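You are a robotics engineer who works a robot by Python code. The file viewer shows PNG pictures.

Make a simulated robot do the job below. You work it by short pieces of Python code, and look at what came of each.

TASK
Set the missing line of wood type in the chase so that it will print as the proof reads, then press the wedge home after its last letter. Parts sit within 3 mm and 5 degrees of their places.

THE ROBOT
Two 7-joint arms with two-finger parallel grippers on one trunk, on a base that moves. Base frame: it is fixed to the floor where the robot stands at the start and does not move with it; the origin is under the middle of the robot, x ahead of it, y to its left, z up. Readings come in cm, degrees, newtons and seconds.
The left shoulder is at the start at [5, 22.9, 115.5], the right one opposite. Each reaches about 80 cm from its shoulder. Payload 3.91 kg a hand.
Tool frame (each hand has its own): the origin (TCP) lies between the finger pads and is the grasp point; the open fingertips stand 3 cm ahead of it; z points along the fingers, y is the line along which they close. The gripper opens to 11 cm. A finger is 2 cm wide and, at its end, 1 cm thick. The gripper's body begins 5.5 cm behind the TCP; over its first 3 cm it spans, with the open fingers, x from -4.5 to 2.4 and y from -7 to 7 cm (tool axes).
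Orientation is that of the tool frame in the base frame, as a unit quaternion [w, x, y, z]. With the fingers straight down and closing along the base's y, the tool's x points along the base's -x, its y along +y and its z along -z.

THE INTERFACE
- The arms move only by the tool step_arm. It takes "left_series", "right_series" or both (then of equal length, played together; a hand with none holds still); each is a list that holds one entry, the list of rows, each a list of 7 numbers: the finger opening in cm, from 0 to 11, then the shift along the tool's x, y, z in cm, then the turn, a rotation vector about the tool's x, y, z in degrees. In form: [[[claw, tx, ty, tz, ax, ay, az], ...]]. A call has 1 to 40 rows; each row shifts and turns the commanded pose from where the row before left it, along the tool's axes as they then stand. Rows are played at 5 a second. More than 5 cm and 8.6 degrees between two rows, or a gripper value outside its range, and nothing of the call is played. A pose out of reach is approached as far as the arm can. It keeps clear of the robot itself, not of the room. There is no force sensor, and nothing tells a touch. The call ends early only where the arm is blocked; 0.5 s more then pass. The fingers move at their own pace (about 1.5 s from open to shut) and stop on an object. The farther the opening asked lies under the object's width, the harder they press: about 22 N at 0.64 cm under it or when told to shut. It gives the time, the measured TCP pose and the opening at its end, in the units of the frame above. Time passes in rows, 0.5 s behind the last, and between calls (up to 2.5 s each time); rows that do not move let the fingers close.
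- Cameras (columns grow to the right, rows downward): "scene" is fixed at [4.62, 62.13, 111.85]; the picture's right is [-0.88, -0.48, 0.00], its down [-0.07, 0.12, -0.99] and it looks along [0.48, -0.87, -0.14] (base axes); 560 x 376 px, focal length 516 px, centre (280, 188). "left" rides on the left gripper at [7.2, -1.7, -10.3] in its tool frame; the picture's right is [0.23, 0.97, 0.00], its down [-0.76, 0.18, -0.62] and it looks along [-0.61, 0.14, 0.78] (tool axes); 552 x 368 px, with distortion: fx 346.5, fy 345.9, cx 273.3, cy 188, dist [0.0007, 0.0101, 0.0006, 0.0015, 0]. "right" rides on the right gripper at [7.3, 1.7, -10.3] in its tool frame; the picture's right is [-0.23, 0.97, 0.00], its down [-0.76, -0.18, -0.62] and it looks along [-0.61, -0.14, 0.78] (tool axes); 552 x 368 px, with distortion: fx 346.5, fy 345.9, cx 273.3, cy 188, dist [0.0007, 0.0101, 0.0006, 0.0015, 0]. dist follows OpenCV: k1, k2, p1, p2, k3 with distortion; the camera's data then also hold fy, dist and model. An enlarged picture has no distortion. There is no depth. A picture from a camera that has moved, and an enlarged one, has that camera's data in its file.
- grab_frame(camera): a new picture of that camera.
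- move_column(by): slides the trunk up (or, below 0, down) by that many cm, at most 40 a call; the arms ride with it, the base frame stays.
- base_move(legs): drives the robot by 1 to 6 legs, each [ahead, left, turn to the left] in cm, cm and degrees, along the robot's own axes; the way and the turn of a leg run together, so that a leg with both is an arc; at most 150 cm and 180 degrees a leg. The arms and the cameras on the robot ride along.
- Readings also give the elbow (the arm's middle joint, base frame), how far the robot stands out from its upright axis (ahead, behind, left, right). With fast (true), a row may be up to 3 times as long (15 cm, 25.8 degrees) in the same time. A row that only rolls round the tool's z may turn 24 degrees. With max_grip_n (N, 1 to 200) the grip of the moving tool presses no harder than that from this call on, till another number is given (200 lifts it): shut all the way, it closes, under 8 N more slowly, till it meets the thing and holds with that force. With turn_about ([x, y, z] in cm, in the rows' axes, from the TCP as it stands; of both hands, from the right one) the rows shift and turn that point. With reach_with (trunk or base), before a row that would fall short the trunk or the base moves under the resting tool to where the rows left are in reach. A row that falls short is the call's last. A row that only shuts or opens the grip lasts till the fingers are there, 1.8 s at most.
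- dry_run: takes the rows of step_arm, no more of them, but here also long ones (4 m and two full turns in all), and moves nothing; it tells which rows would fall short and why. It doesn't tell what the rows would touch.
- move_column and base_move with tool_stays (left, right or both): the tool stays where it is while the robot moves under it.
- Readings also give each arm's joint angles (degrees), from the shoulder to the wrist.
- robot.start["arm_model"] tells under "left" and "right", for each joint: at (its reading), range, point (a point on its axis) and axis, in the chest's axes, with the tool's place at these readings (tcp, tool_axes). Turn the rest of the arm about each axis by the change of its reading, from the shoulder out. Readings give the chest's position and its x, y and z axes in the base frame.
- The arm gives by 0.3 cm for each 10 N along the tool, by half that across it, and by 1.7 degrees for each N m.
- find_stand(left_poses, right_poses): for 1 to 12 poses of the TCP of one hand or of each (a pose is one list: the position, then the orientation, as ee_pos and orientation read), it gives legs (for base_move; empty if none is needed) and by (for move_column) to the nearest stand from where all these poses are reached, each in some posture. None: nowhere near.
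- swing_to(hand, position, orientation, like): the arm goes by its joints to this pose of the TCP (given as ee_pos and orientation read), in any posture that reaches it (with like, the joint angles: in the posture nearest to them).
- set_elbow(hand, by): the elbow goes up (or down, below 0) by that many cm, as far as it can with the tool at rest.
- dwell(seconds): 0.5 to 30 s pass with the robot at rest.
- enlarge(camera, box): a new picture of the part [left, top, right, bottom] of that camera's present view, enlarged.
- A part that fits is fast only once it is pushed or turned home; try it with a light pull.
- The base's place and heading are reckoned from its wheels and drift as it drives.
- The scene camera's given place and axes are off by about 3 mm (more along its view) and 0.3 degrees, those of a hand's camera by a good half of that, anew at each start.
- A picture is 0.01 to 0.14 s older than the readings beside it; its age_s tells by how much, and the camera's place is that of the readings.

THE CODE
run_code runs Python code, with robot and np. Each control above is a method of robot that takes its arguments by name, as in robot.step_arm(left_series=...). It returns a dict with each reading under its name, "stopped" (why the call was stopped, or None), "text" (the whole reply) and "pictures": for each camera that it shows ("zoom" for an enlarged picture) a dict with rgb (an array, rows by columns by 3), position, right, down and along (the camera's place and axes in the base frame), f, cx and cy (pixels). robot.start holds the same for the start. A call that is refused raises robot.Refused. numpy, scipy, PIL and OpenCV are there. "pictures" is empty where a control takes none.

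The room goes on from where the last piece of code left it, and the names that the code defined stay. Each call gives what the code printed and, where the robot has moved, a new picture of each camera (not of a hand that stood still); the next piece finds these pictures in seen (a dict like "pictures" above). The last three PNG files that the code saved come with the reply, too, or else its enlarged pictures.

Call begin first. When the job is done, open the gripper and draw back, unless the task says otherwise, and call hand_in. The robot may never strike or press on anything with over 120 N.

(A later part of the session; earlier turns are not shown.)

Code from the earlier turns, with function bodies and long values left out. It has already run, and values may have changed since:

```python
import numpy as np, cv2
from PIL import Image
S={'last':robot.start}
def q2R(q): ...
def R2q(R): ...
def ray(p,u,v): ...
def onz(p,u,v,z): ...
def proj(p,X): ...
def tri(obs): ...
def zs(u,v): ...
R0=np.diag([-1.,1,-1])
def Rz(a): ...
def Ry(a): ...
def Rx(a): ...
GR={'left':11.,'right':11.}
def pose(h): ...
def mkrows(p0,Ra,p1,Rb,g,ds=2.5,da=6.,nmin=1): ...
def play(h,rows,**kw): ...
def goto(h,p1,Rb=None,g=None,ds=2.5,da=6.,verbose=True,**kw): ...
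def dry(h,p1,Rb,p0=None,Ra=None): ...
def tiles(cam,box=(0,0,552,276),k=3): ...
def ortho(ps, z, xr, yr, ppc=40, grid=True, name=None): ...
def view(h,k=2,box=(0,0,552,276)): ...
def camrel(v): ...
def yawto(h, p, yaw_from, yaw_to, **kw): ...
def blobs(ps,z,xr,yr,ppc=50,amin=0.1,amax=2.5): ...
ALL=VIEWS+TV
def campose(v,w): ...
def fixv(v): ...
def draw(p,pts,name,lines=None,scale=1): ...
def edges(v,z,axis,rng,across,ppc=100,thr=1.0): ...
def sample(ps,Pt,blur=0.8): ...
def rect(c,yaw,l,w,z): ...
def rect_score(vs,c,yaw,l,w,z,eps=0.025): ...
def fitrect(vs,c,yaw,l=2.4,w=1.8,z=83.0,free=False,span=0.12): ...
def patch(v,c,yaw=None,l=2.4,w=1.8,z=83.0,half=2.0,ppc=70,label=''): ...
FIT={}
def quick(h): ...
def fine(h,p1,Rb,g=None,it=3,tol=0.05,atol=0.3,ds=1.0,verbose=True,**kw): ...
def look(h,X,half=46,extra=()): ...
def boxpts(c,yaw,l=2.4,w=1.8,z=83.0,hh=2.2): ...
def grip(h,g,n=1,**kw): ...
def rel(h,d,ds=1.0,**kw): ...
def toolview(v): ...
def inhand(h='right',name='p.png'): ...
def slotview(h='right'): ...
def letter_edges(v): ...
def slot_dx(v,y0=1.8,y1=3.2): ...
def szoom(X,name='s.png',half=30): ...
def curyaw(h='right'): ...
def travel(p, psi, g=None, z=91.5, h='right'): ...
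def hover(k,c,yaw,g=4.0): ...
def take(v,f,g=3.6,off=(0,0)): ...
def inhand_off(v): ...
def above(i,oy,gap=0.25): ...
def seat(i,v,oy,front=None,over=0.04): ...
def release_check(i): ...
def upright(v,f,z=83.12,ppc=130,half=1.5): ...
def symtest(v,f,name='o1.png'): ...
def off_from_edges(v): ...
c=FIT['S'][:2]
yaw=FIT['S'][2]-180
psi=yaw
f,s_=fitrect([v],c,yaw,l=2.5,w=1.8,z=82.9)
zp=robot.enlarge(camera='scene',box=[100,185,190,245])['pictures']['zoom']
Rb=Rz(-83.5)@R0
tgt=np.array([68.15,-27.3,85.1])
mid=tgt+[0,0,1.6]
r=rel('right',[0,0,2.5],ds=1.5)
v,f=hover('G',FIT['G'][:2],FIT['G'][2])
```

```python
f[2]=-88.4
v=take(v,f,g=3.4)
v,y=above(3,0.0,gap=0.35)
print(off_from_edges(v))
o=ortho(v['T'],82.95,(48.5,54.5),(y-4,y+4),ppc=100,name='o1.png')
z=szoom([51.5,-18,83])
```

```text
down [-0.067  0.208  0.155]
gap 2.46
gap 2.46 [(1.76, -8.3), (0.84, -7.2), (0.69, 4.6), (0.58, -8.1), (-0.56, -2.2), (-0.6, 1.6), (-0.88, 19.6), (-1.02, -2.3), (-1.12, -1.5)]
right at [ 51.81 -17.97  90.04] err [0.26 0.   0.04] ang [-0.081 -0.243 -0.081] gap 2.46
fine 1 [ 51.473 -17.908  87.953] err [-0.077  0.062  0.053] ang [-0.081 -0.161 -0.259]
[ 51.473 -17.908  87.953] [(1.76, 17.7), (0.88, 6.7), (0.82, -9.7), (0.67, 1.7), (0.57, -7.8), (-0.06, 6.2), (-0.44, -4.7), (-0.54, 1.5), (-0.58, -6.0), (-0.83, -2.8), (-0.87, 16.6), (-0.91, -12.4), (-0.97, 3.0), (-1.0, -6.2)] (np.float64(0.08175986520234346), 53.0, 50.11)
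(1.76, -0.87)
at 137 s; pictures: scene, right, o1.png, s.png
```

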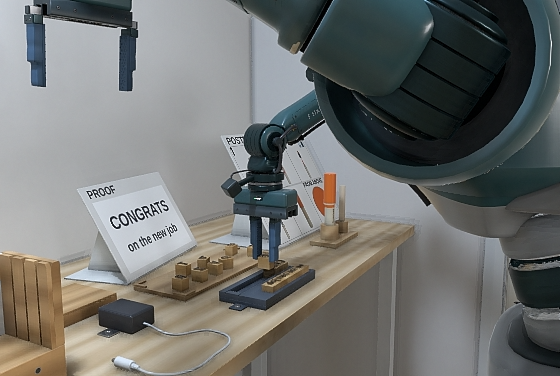

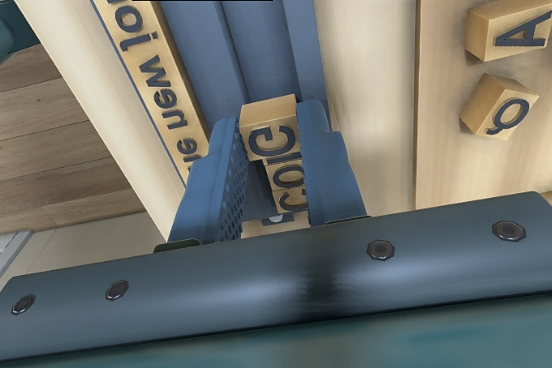

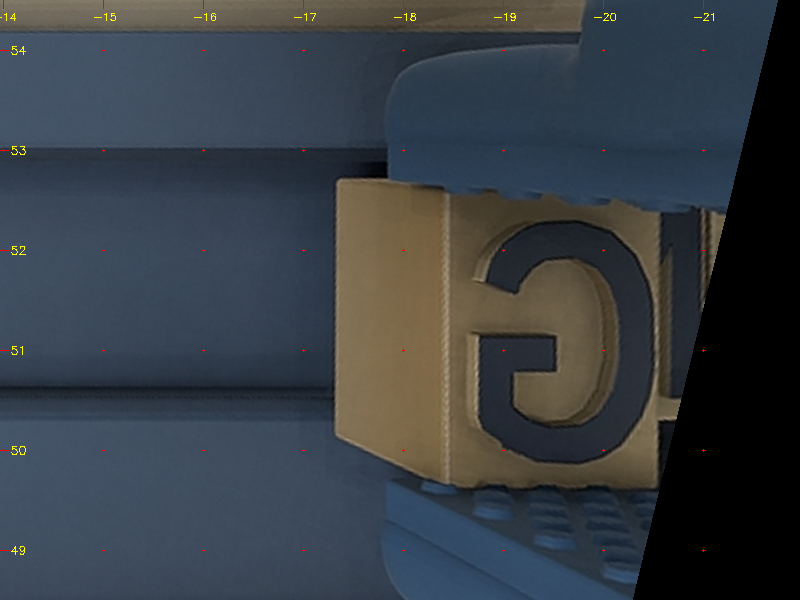

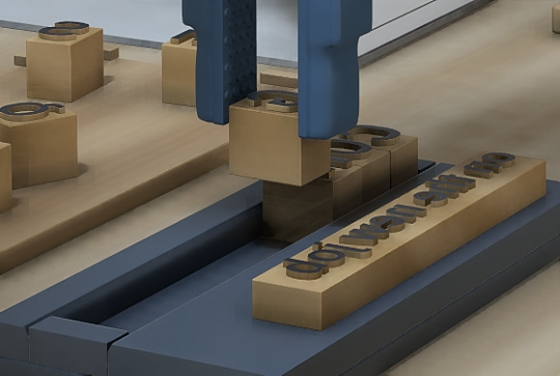

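```python
vv=seat(3,v,0.0)
v=release_check(3)
import shutil;shutil.copy('o1.png','chk.png')
v,f=hover('R',FIT['R'][:2],FIT['R'][2])
```

```text
est [ 51.598 -17.935  86.662] read [ 51.642 -17.961  86.624] dx -0.012 [1.76, 0.88, 0.82, 0.57, -0.06, -0.58, -0.87, -0.91] 2.46
est [ 51.576 -17.941  85.409] read [ 51.555 -17.955  85.426] dx -0.010 [0.88, 0.82, 0.57, -0.06, -0.87, -0.91] 2.46
est [ 51.569 -18.18   85.328] read [ 51.562 -18.119  85.413] dx -0.037 [0.88, 0.82, 0.57, -0.06, -0.58, -0.87, -0.91, -1.06, -1.1] 2.46
est [ 51.553 -18.342  85.332] read [ 51.564 -18.269  85.345] dx -0.019 [0.88, 0.82, 0.57, -0.06, -0.58, -0.87, -0.93, -0.97, -1.1] 2.46
gap 3.42
cam [ 51.643 -18.855 104.549] [(-17.43, 21.5), (-17.48, -4.1), (-19.19, -15.7), (-19.23, 20.8), (-19.29, -5.0), (-21.0, -24.0), (-21.07, 27.7), (-21.11, -4.8), (-22.82, -20.1), (-22.87, 25.9), (-22.91, -5.2), (-24.63, -24.2), (-24.95, 4.4)]
right at [62.62 -6.98 91.38] err [-0.057 -0.226 -0.12 ] ang [ 0.007  0.162 -0.037] gap 4.01
[100.5, 13.2, -117.8, 71.5, -71.1, 70.1, -32.8]
fine 1 [62.824 -6.741 88.009] err [0.147 0.012 0.009] ang [ 0.027 -0.024  0.025]
R [62.568 -6.679 -5.344] 27.60975766890919
at 147 s; pictures: scene, right, chk.png, p.png, o1.png
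```

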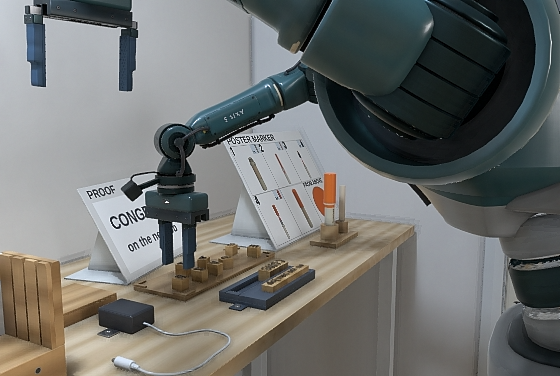

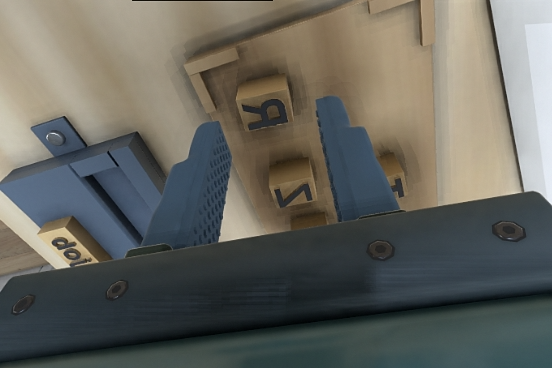

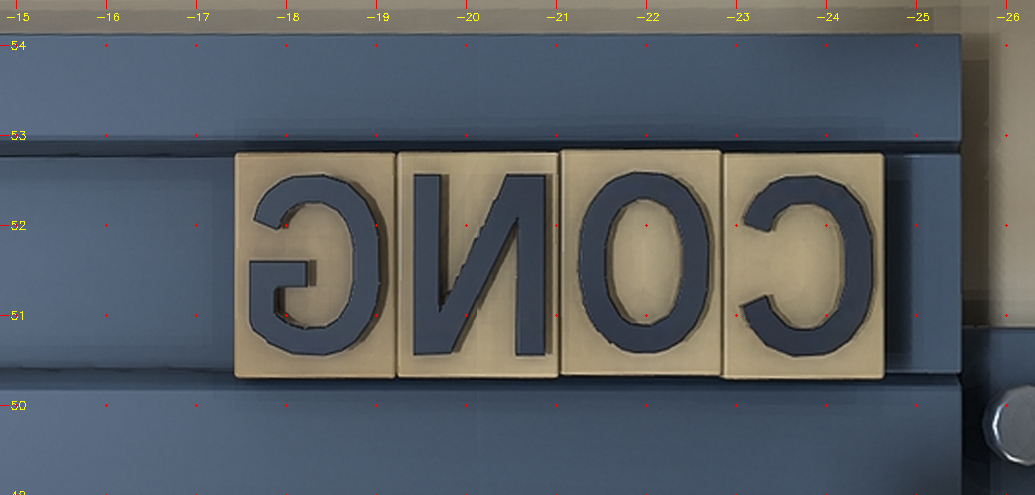

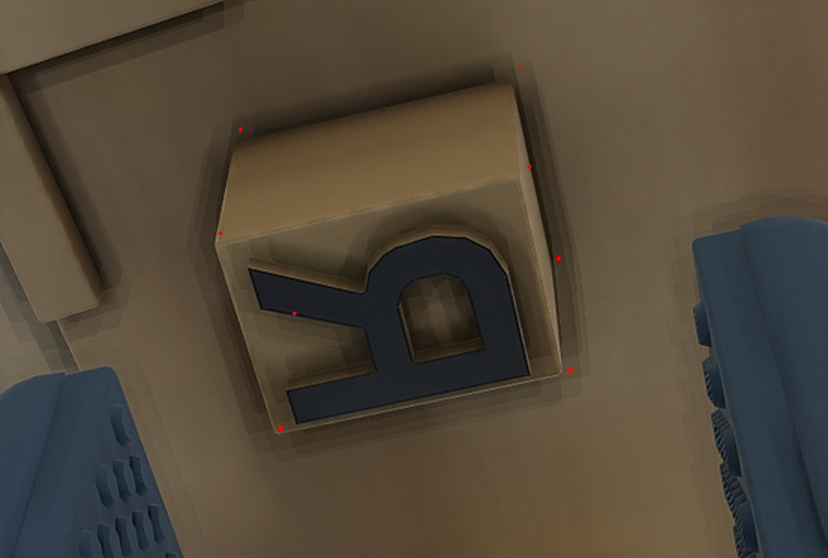

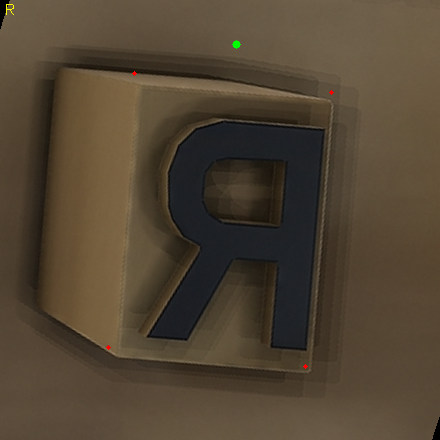

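```python
f=np.array([62.49,-6.73,-4.7])
v=take(v,f,g=3.6)
v,y=above(4,0.0,gap=0.35)
print(off_from_edges(v))
o=ortho(v['T'],82.95,(48.5,54.5),(y-4,y+4),ppc=100,name='o1.png')
z=szoom([51.5,-16,83])
```

```text
down [ 0.025 -0.09  -0.112]
gap 2.43
gap 2.43 [(1.78, 7.3), (0.83, -7.9), (0.48, -4.7), (-0.85, -1.7), (-0.9, 11.7), (-0.95, -3.0)]
right at [ 51.55 -16.07  89.99] err [ 0.    0.1  -0.01] ang [-0.162 -0.162  0.162] gap 2.43
fine 1 [ 51.538 -16.175  88.081] err [-0.012 -0.005  0.181] ang [0.23  0.194 0.153]
[ 51.538 -16.175  88.081] [(1.78, 13.8), (0.88, 7.2), (0.82, -10.4), (0.6, -2.5), (0.48, -7.5), (0.15, 4.2), (-0.44, -3.7), (-0.48, 1.6), (-0.54, 2.3), (-0.58, -4.5), (-0.85, -3.2), (-0.9, 15.8), (-0.94, -11.3), (-0.98, -3.4)] (np.float64(0.0119404155616607), 53.0, 50.1)
(1.78, -0.9)
at 156 s; pictures: scene, right, o1.png, s.png
```

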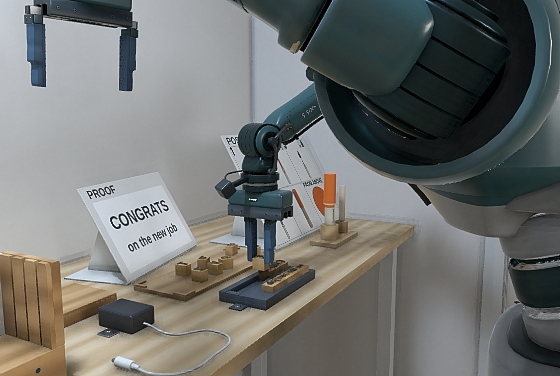

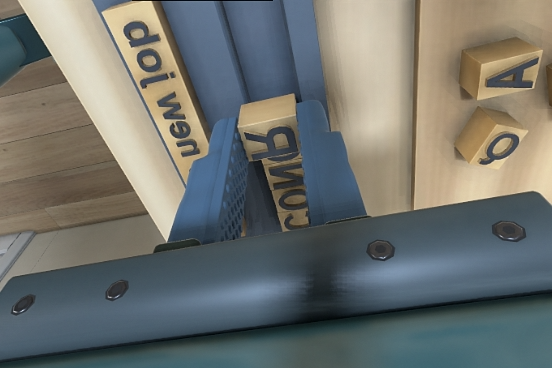

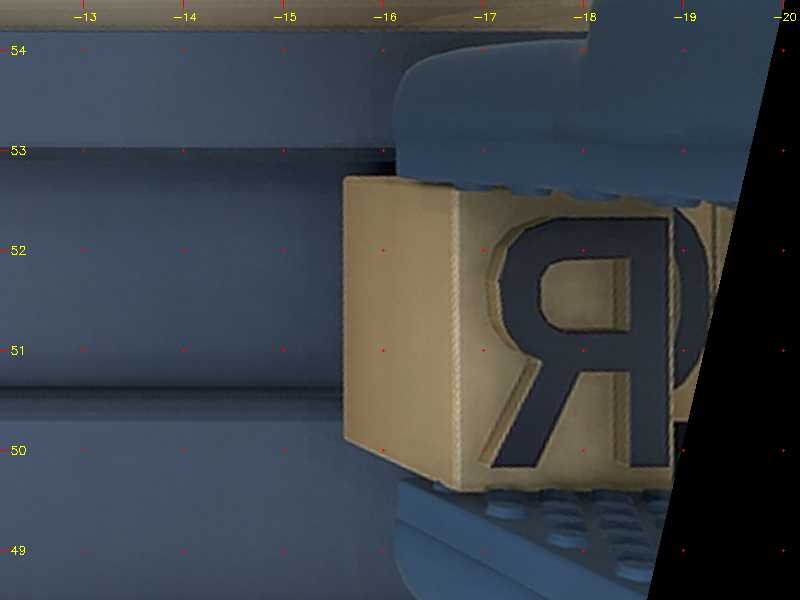

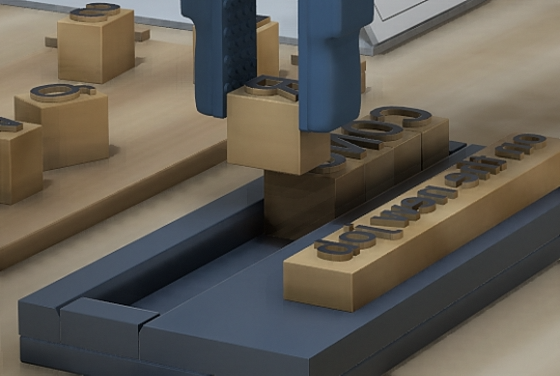

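```python
vv=seat(4,v,0.0)
v=release_check(4)
o=ortho(ALL[8]['T'],82.9,(59,71),(-24,-11),ppc=60,name='o2.png')
```

```text
est [ 51.516 -16.19   86.612] read [ 51.483 -16.205  86.525] dx 0.067 [1.77, 0.88, 0.82, 0.47, -0.9, -0.94] 2.43
est [ 51.556 -16.105  85.359] read [ 51.501 -15.934  85.276] dx 0.009 [0.88, 0.82, 0.47, -0.9, -0.94] 2.43
est [ 51.537 -16.385  85.297] read [ 51.468 -16.34   85.289] dx 0.002 [0.88, 0.82, 0.47, -0.9, -0.94] 2.43
est [ 51.552 -16.538  85.283] read [ 51.606 -16.45   85.228] dx 0.004 [0.88, 0.82, 0.47, -0.9, -0.94, -0.98, -1.04] 2.43
gap 3.44
cam [ 51.552 -17.057 104.501] [(-15.55, 25.0), (-15.61, -3.6), (-17.34, -15.8), (-17.43, 22.4), (-17.48, -3.6), (-18.36, 3.8), (-19.2, -18.6), (-19.25, 26.1), (-19.3, -5.4), (-21.02, -21.8), (-21.06, 25.4), (-21.11, -4.0), (-22.82, -19.1), (-22.88, 25.3), (-22.91, -6.1)]
at 164 s; pictures: scene, right, o1.png, o2.png
```

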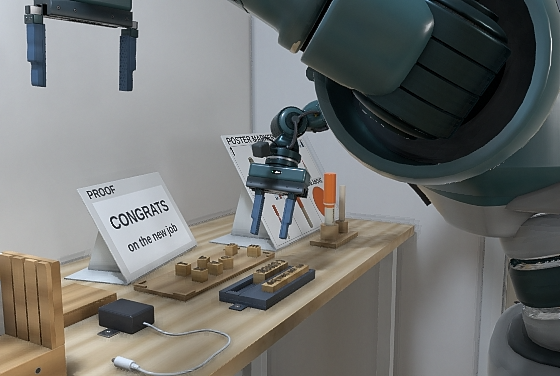

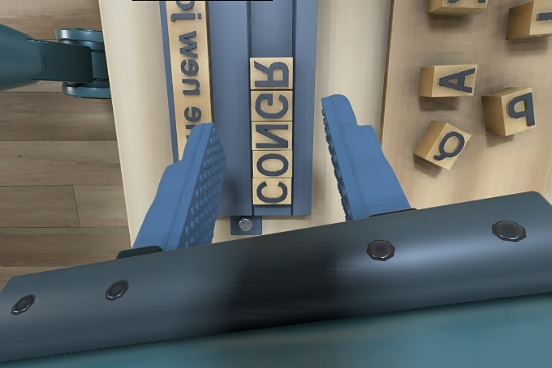

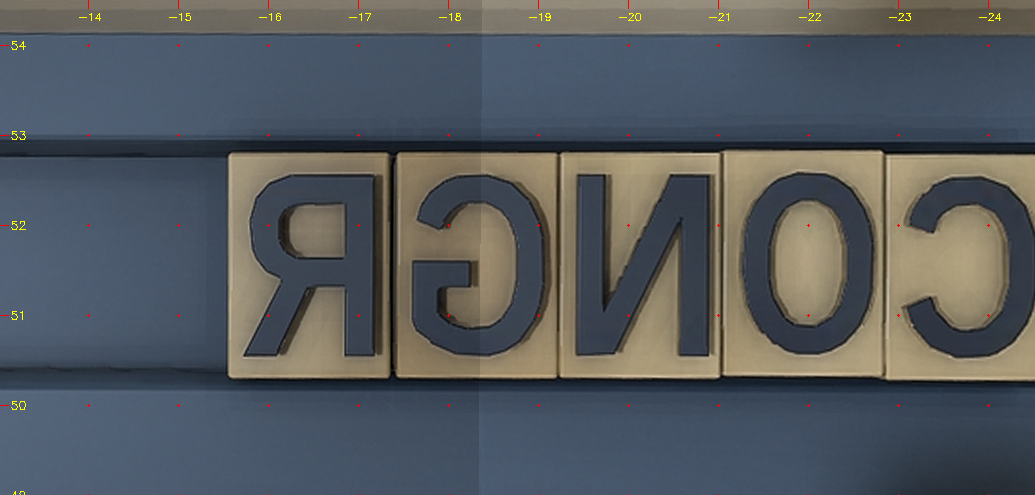

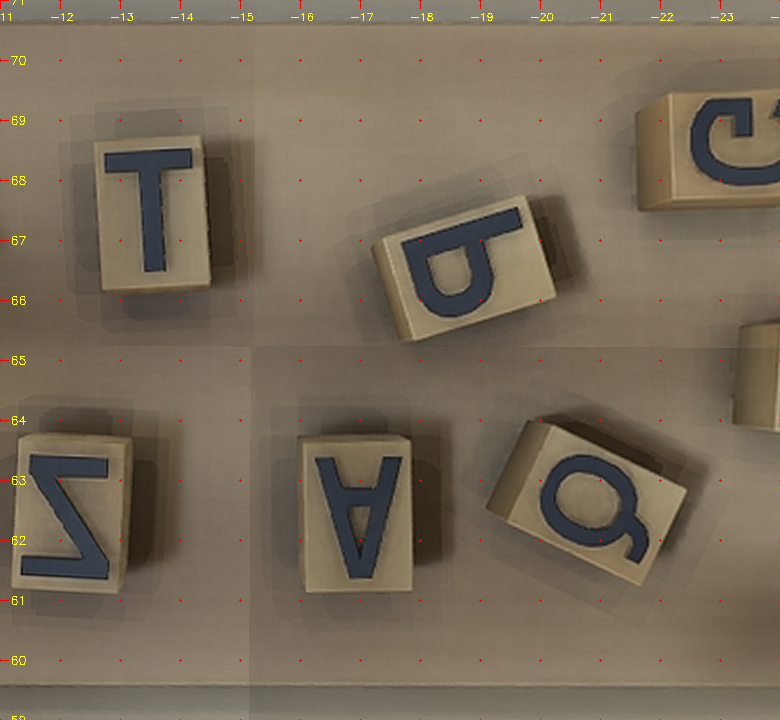

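```python
v,f=hover('A',(62.40,-16.97),-179.0,g=3.15)
print(S['last']['right_joint angles'])
z=szoom([63,-17,84])
```

```text
right at [ 62.44 -17.02  91.61] err [ 0.04 -0.05  0.11] ang [0.079 0.244 0.135] gap 3.1
[106.0, 26.1, -125.5, 79.5, -68.9, 66.1, 133.2]
fine 1 [ 62.353 -16.988  87.886] err [-0.047 -0.018 -0.114] ang [0.052 0.199 0.191]
A [  62.409  -17.011 -178.709] 25.25919411573546
[102.1, 25.3, -126.5, 78.4, -70.8, 62.7, 133.6]
at 172 s; pictures: scene, right, p.png, o1.png, s.png
```

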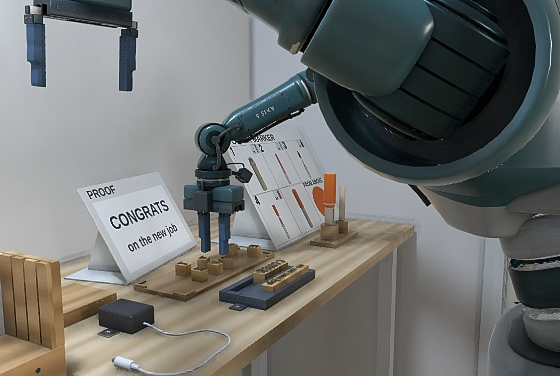

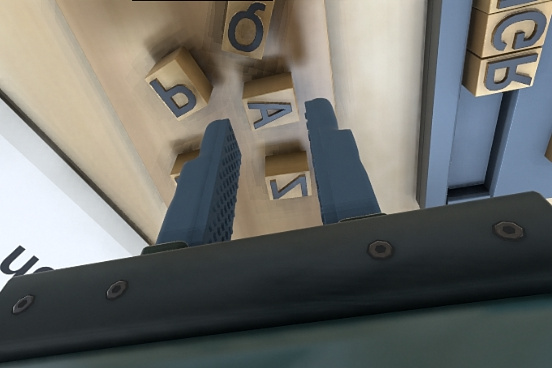

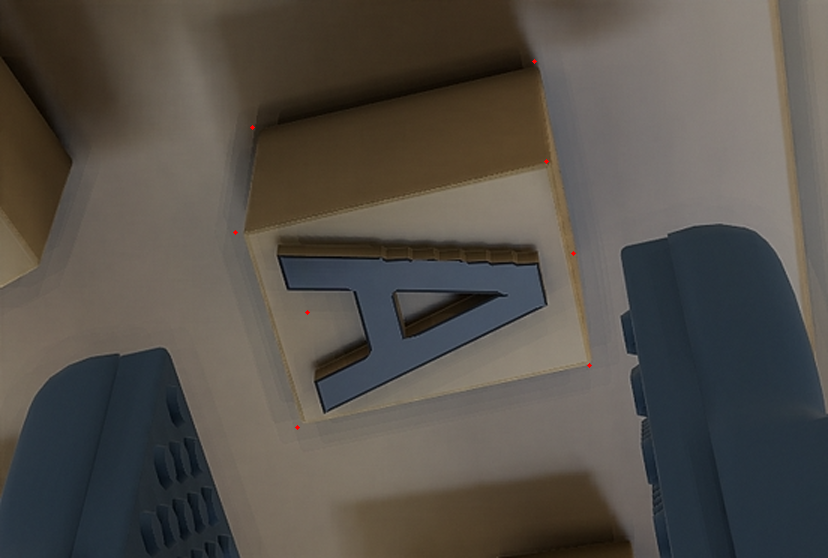

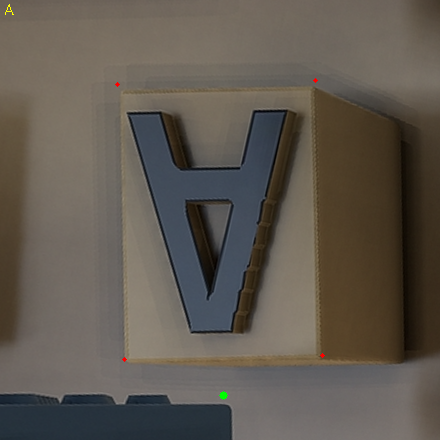

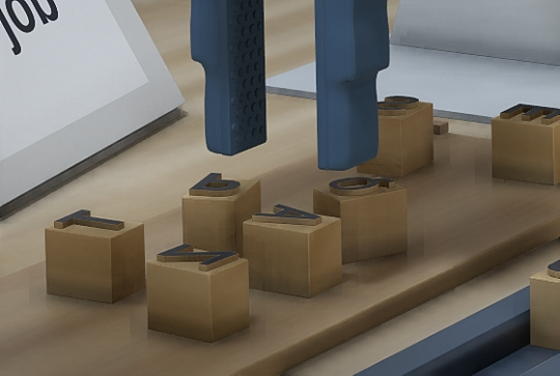

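```python
Rb=Rz(-269.1)@R0
r=play('right',mkrows(v['pf'],v['Rf'],np.array([62.33,-17.0,86.45]),Rb,3.15,0.5,2))
v=look('right',[62.9,-17.2,82.7],half=70)
f,s_=fitrect([v],(62.36,-17.0),-179,l=2.5,w=1.8,z=82.85);print(f,v['pf'])
Image.fromarray(patch(v,f[:2],f[2],2.5,1.8,82.85,half=3.6,ppc=90,label='A')).save('o1.png')
```

```text
[  62.208  -17.012 -179.634] [ 62.475 -17.028  86.528]
at 173 s; pictures: scene, right, o1.png
```

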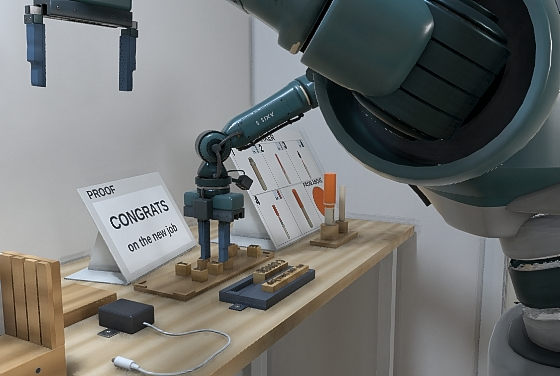

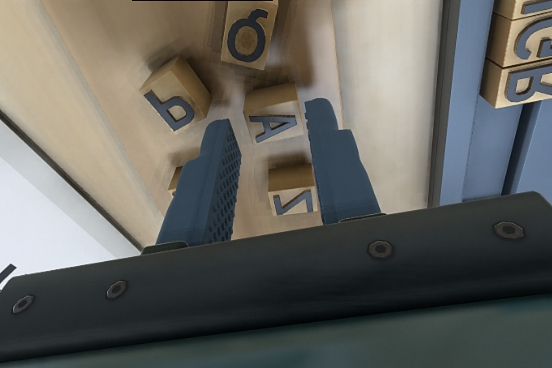

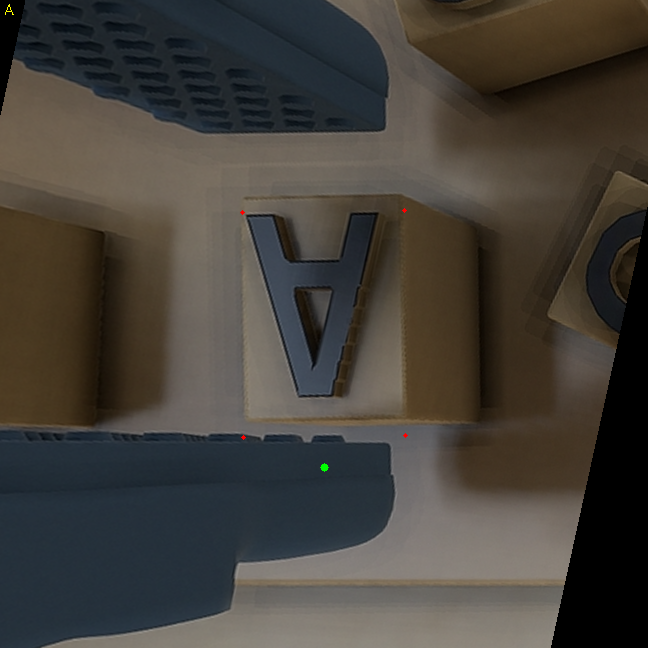

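```python
r=rel('right',[-0.13,0.015,0]);r=rel('right',[0,0,-1.28],ds=0.35)
v2=quick('right');print(v2['pf'])
r=grip('right',0.,n=3,max_grip_n=15)
r=rel('right',[0,0,1.2],ds=.4);r=rel('right',[0,0,3],ds=1.5)
v=slotview();print(r['right_finger_gap'],letter_edges(v))
v,y=above(5,0.0,gap=0.4)
print(off_from_edges(v))
o=ortho(v['T'],82.95,(48.5,54.5),(y-4,y+4),ppc=100,name='o1.png')
z=szoom([51.5,-14,83])
```

```text
[ 62.317 -16.852  85.261]
gap 2.41
2.41 [(1.88, -11.6), (1.0, -3.4), (0.15, 1.7), (0.07, -3.1), (-0.0, -1.8), (-0.14, 3.9), (-0.2, 3.5), (-0.4, 3.2), (-0.48, 4.6), (-0.79, -15.4), (-1.1, 11.2)]
right at [ 51.54 -14.4   90.04] err [-0.01 -0.08  0.04] ang [-0.081 -0.081 -0.324] gap 2.41
fine 1 [ 51.415 -14.297  87.809] err [-0.135  0.023 -0.091] ang [-0.08  -0.075  0.093]
[ 51.415 -14.297  87.809] [(1.9, 16.6), (1.01, 6.4), (0.96, -8.5), (0.59, -2.3), (0.47, -2.7), (0.41, -3.7), (0.35, -3.7), (0.08, 2.7), (-0.14, -1.8), (-0.19, -2.0), (-0.41, 4.3), (-0.48, 5.2), (-0.77, -7.8), (-0.95, -3.3), (-1.06, -5.5)] (np.float64(0.1847291127565427), 53.04, 50.16)
(1.9, -0.77)
at 186 s; pictures: scene, right, o1.png, s.png
```

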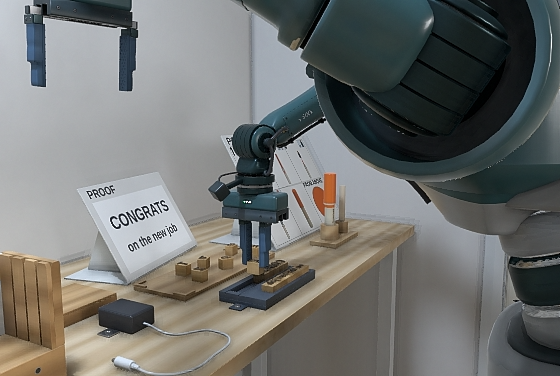

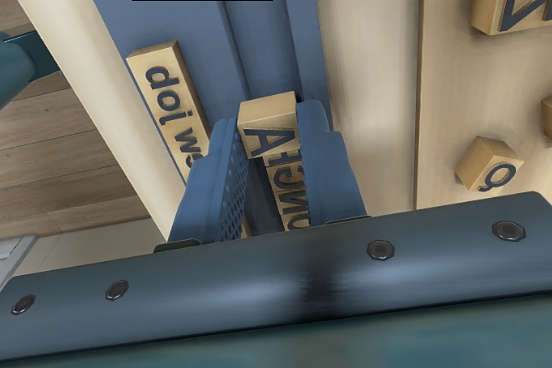

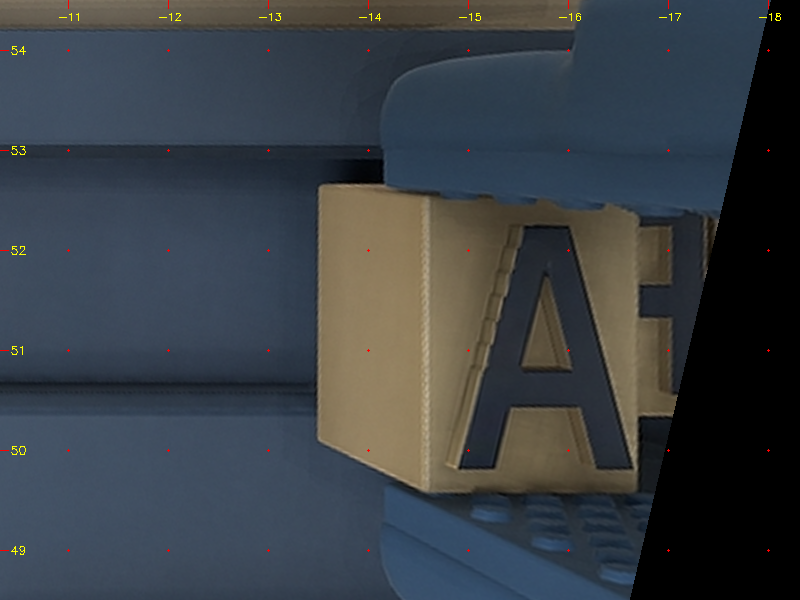

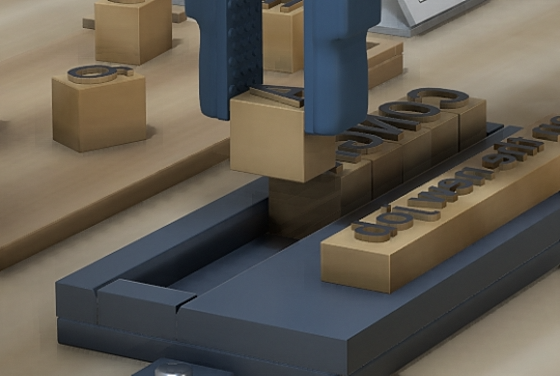

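```python
vv=seat(5,v,0.14,over=0.07)
v=release_check(5)
shutil.copy('o1.png','chk.png')
v,f=hover('T',(67.43,-13.55),3.3)
```

```text
est [ 51.628 -14.289  86.737] read [ 51.656 -14.281  86.774] dx -0.006 [1.9, 1.01, 0.96, -0.77] 2.41
est [ 51.611 -14.279  85.369] read [ 51.59  -14.26   85.307] dx -0.015 [1.01, 0.96, -0.77] 2.41
est [ 51.62  -14.753  85.287] read [ 51.667 -14.794  85.248] dx -0.037 [1.01, 0.96, -0.77, -0.92] 2.41
est [ 51.594 -14.936  85.305] read [ 51.566 -14.959  85.377] dx -0.026 [1.01, 0.96, -0.77, -0.9] 2.41
gap 3.44
cam [ 51.601 -15.192 104.302] [(-13.75, 25.6), (-13.8, -4.8), (-15.52, -18.2), (-15.58, 25.8), (-15.63, -3.6), (-17.36, -15.1), (-17.41, 24.0), (-17.46, -6.7), (-19.18, -21.6), (-19.23, 29.4), (-19.29, -6.8), (-21.02, -23.7), (-21.05, 30.8), (-21.1, -5.7)]
right at [ 67.59 -13.54  91.45] err [ 0.16  0.01 -0.05] ang [0.31  0.495 0.265] gap 4.03
[96.1, 17.3, -113.1, 59.4, -73.3, 75.1, -54.9]
fine 1 [ 67.313 -13.621  88.036] err [-0.117 -0.071  0.036] ang [-0.177 -0.141 -0.314]
T [ 67.521 -13.544   2.869] 38.821592802647494
at 197 s; pictures: scene, right, chk.png, p.png, o1.png
```

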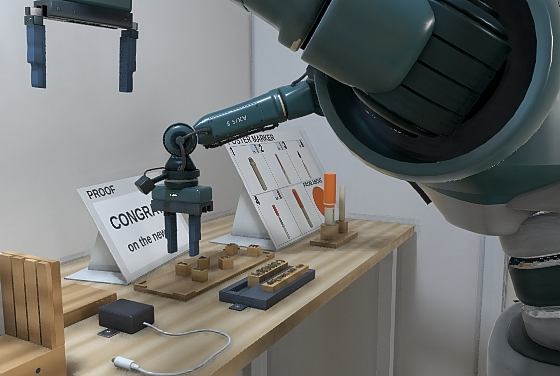

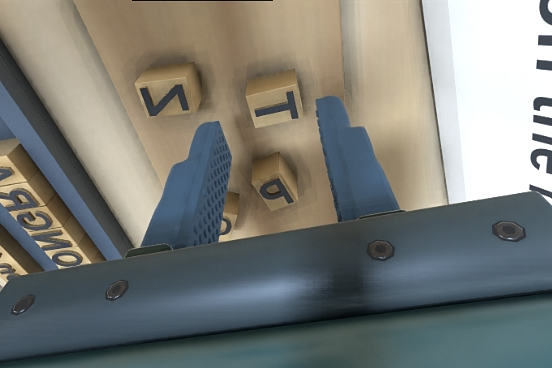

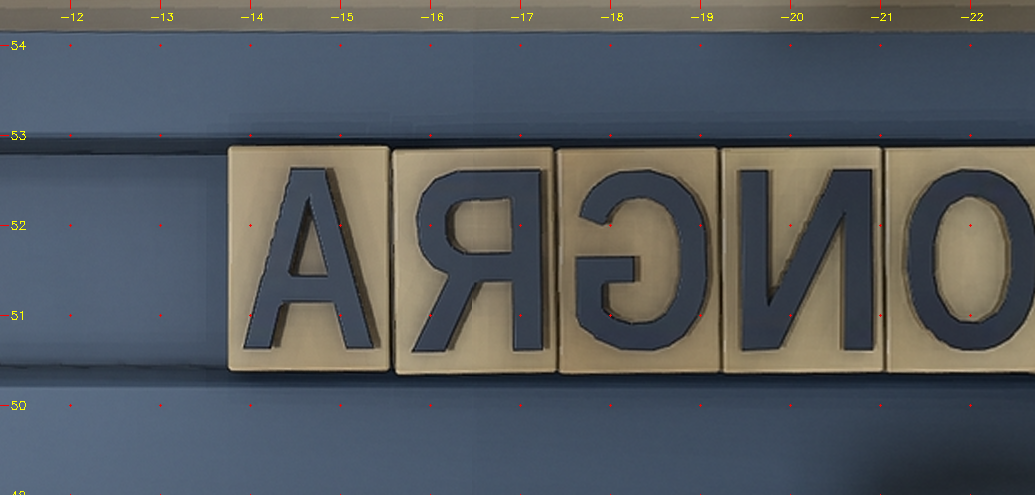

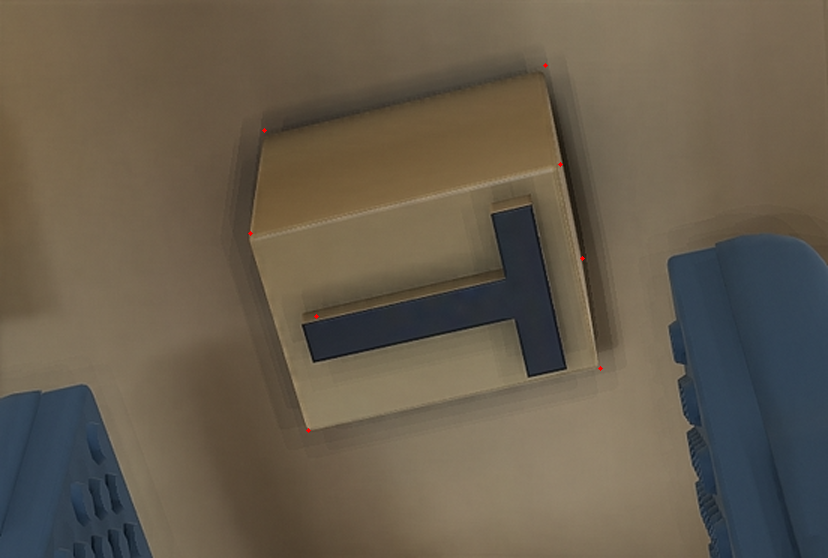

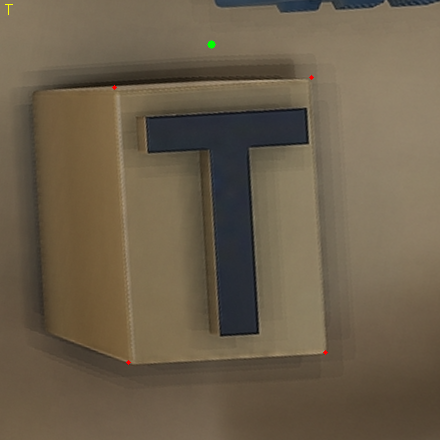

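```python
v=take(v,f,g=3.5)
v,y=above(6,0.0,gap=0.42)
fb,rt=off_from_edges(v);print(fb,rt)
o=ortho(v['T'],82.95,(48.5,54.5),(y-4,y+4),ppc=100,name='o1.png')
z=szoom([51.5,-13,83])
```

```text
down [0.008 0.097 0.035]
gap 2.42
gap 2.42 [(1.71, 4.4), (0.77, 3.4), (0.73, -7.3), (0.04, -4.3), (0.0, 2.1), (-0.04, 3.6), (-0.08, -9.9), (-0.4, -3.1), (-0.44, 16.7), (-1.0, -7.4)]
right at [ 51.46 -12.52  90.13] err [-0.09 -0.02  0.13] ang [ 0.081  0.243 -0.162] gap 2.42
fine 1 [ 51.727 -12.522  87.7  ] err [ 0.177 -0.022 -0.2  ] ang [ 0.464 -0.071 -0.05 ]
[ 51.727 -12.522  87.7  ] [(1.71, 16.4), (0.78, 6.3), (0.73, -8.3), (0.04, -6.0), (0.0, 2.6), (-0.04, 4.3), (-0.08, -12.0), (-0.4, -3.6), (-0.44, 20.2), (-0.48, -1.7), (-0.97, 1.7), (-1.02, -22.7)] (np.float64(-0.1524877451159412), 53.02, 50.13)
1.71 -1.02
at 206 s; pictures: scene, right, o1.png, s.png
```

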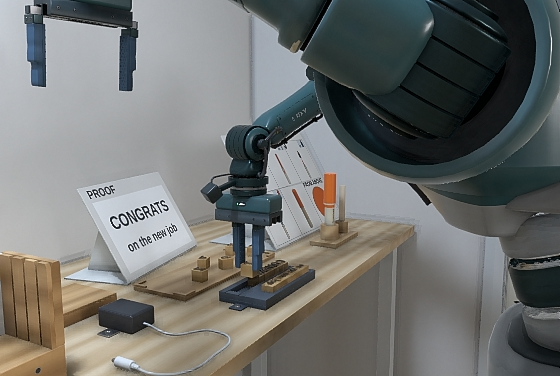

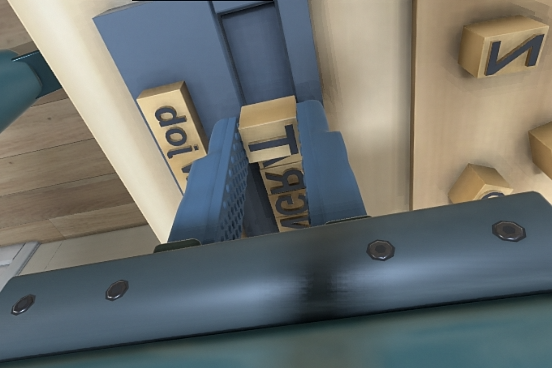

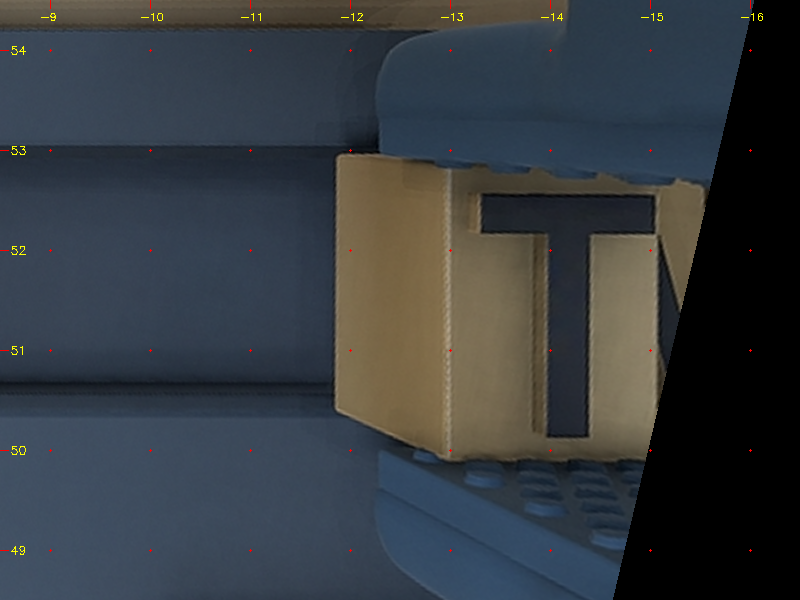

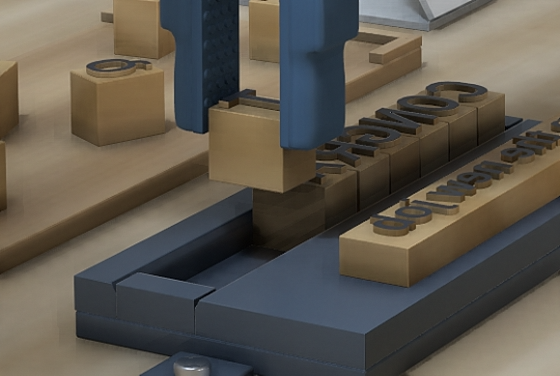

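```python
r=rel('right',[-0.15,0.04,0]);v=slotview()
vv=seat(6,v,-0.07,over=0.05)
v=release_check(6)
shutil.copy('o1.png','chk.png')
v,f=hover('S',(67.35,-29.97),-83.5)
```

```text
est [ 51.59  -12.548  86.709] read [ 51.556 -12.566  86.717] dx 0.014 [1.71, 0.78, 0.73, -0.08, -0.44, -1.02] 2.42
est [ 51.571 -12.544  85.435] read [ 51.505 -12.536  85.505] dx 0.015 [1.71, 0.78, 0.73, -0.08, -0.44, -1.0, -1.06] 2.42
est [ 51.566 -12.716  85.348] read [ 51.528 -12.673  85.491] dx 0.012 [1.71, 0.78, 0.73, -0.08, -0.44] 2.42
est [ 51.578 -12.887  85.361] read [ 51.602 -12.833  85.412] dx -0.032 [1.71, 0.78, 0.73, -0.08, -0.44] 2.42
gap 3.42
cam [ 51.697 -13.36  104.481] [(-11.98, 22.8), (-12.03, -4.2), (-13.75, -17.4), (-13.8, 23.0), (-13.85, -3.5), (-15.56, -18.0), (-15.61, 24.1), (-15.65, -4.2), (-17.36, -12.9), (-17.4, 14.4), (-17.45, -3.8), (-19.15, -13.2), (-19.2, 19.4), (-19.24, -7.0)]
right at [ 67.3  -30.13  91.57] err [-0.05 -0.16  0.07] ang [0.451 0.14  0.038] gap 4.02
[99.3, 34.4, -120.6, 61.3, -69.9, 72.1, 15.0]
fine 1 [ 67.456 -30.015  88.008] err [ 0.106 -0.045  0.008] ang [-0.155 -0.151  0.184]
S [ 67.462 -30.063 -84.113] 30.9060775510892
at 219 s; pictures: scene, right, chk.png, p.png, o1.png
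```

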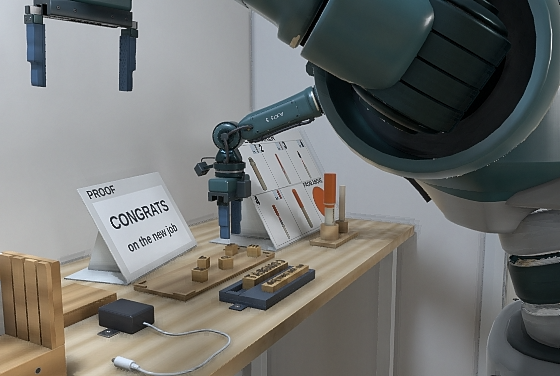

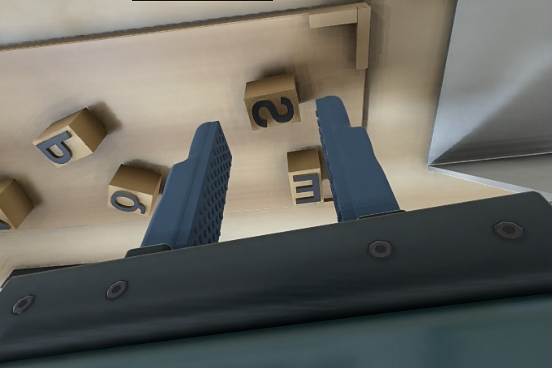

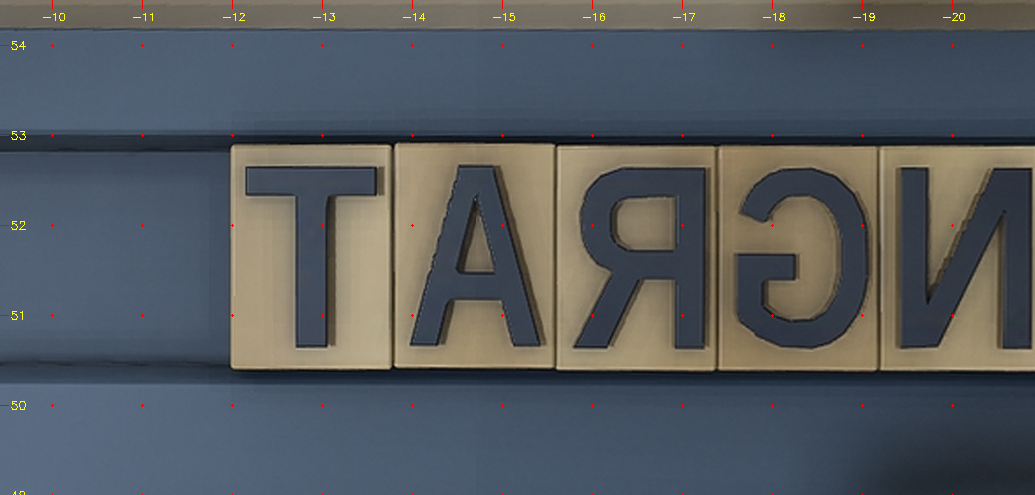

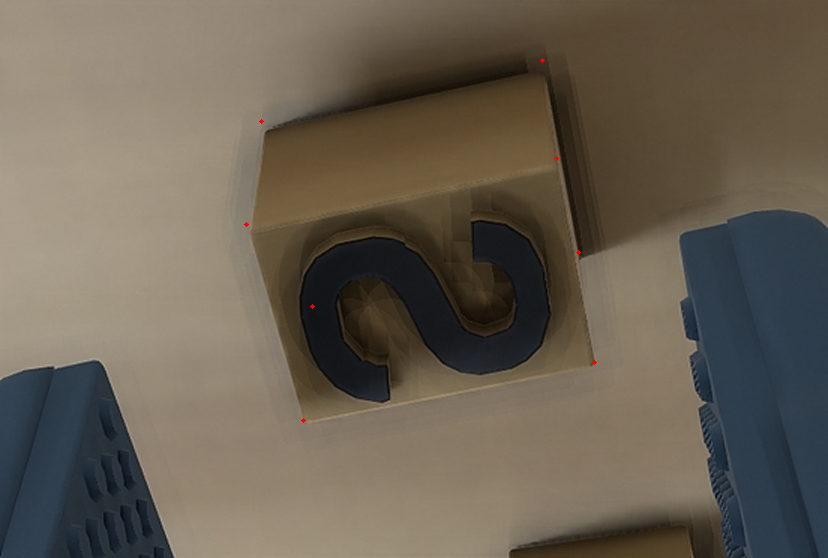

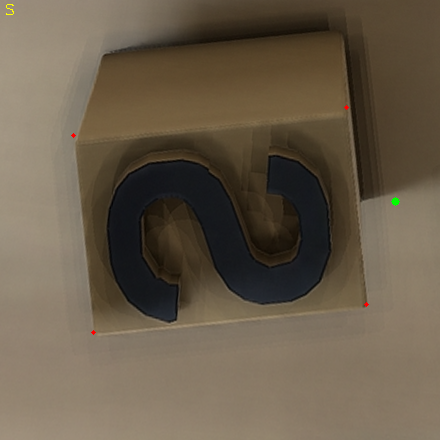

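```python
v=take(v,f,g=3.5)
v,y=above(7,0.0,gap=0.45)
fb,rt=off_from_edges(v);print(fb,rt)
o=ortho(v['T'],82.95,(48.5,54.5),(y-4,y+4),ppc=100,name='o1.png')
z=szoom([51.5,-12,83])
```

```text
down [0.003 0.057 0.083]
gap 2.41
gap 2.41 [(1.71, -11.4), (0.77, -6.5), (-0.79, 1.7), (-0.88, 1.8), (-0.97, 17.9), (-1.02, -1.8)]
right at [ 51.41 -10.77  90.14] err [-0.14 -0.1   0.14] ang [-0.162  0.324  0.162] gap 2.41
fine 1 [ 51.7   -10.622  87.866] err [ 0.15   0.048 -0.034] ang [ 0.17  -0.086 -0.013]
[ 51.7   -10.622  87.866] [(1.75, -1.8), (1.71, 16.2), (1.67, -1.5), (0.81, 6.2), (0.76, -10.1), (0.44, -2.6), (-0.73, 1.8), (-0.85, 3.9), (-0.97, -18.3), (-1.0, 18.3), (-1.04, -2.3)] (np.float64(-0.09546524042489324), 53.05, 50.16)
1.71 -0.97
at 229 s; pictures: scene, right, o1.png, s.png
```

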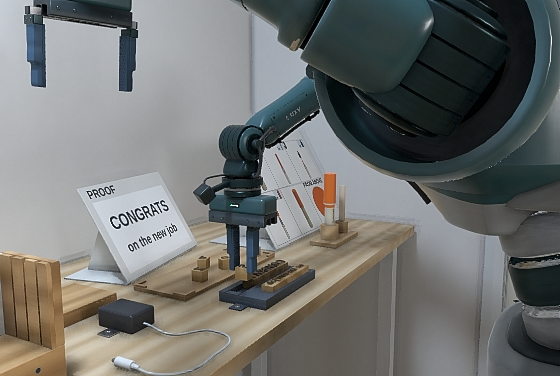

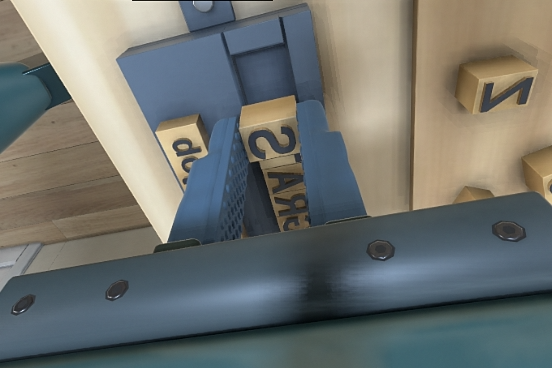

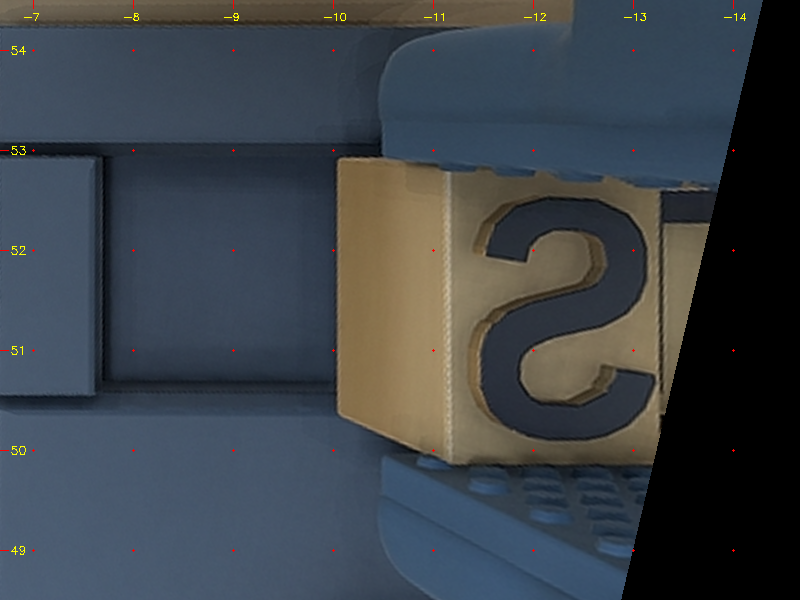

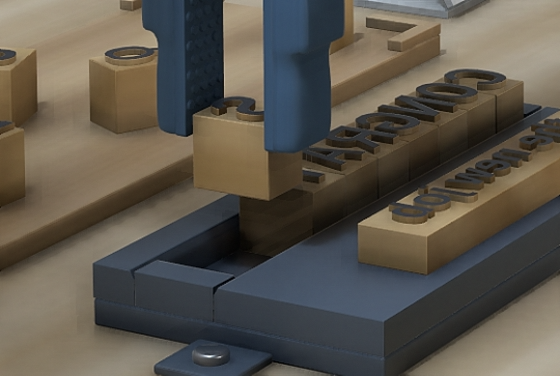

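```python
vv=seat(7,v,-0.05,over=0.07)
v=release_check(7)
o=ortho(v['T'],82,(49,54.5),(-13,-6),ppc=100,name='o2.png')
print(edges(v,82,'y',(-10.6,-6.5),(51,52),thr=1))
```

```text
est [ 51.558 -10.613  86.709] read [ 51.511 -10.605  86.718] dx 0.084 [1.71, 0.81, 0.76] 2.41
est [ 51.636 -10.574  85.37 ] read [ 51.625 -10.496  85.309] dx -0.005 [0.81, 0.76, -0.97] 2.41
est [ 51.618 -10.955  85.297] read [ 51.571 -10.97   85.287] dx -0.021 [0.81, 0.76, -0.97, -1.04] 2.41
est [ 51.596 -11.136  85.28 ] read [ 51.549 -11.121  85.215] dx 0.021 [0.81, 0.76, -0.96, -1.0] 2.41
gap 3.45
cam [ 51.502 -11.591 104.563] [(-10.27, 28.8), (-10.32, -3.9), (-12.04, -20.0), (-12.07, 23.2), (-12.12, -5.5), (-13.86, -17.9), (-13.89, 21.9), (-13.93, -3.3), (-15.65, -19.4), (-15.7, 24.9), (-15.73, -4.1), (-17.45, -16.1), (-17.5, 20.1), (-17.55, -6.6)]
[(-6.91, np.float64(-5.4)), (-6.93, np.float64(1.5)), (-7.88, np.float64(-7.6)), (-7.96, np.float64(-5.9)), (-8.11, np.float64(-2.0)), (-8.14, np.float64(1.4)), (-8.19, np.float64(-2.7)), (-8.23, np.float64(-2.2)), (-8.48, np.float64(6.0)), (-8.54, np.float64(5.3)), (-9.96, np.float64(-1.3)), (-10.18, np.float64(-1.5)), (-10.21, np.float64(25.6)), (-10.27, np.float64(-4.5)), (-10.38, np.float64(-6.9)), (-10.44, np.float64(-2.0)), (-10.47, np.float64(-1.4))]
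at 237 s; pictures: scene, right, o1.png, o2.png
```

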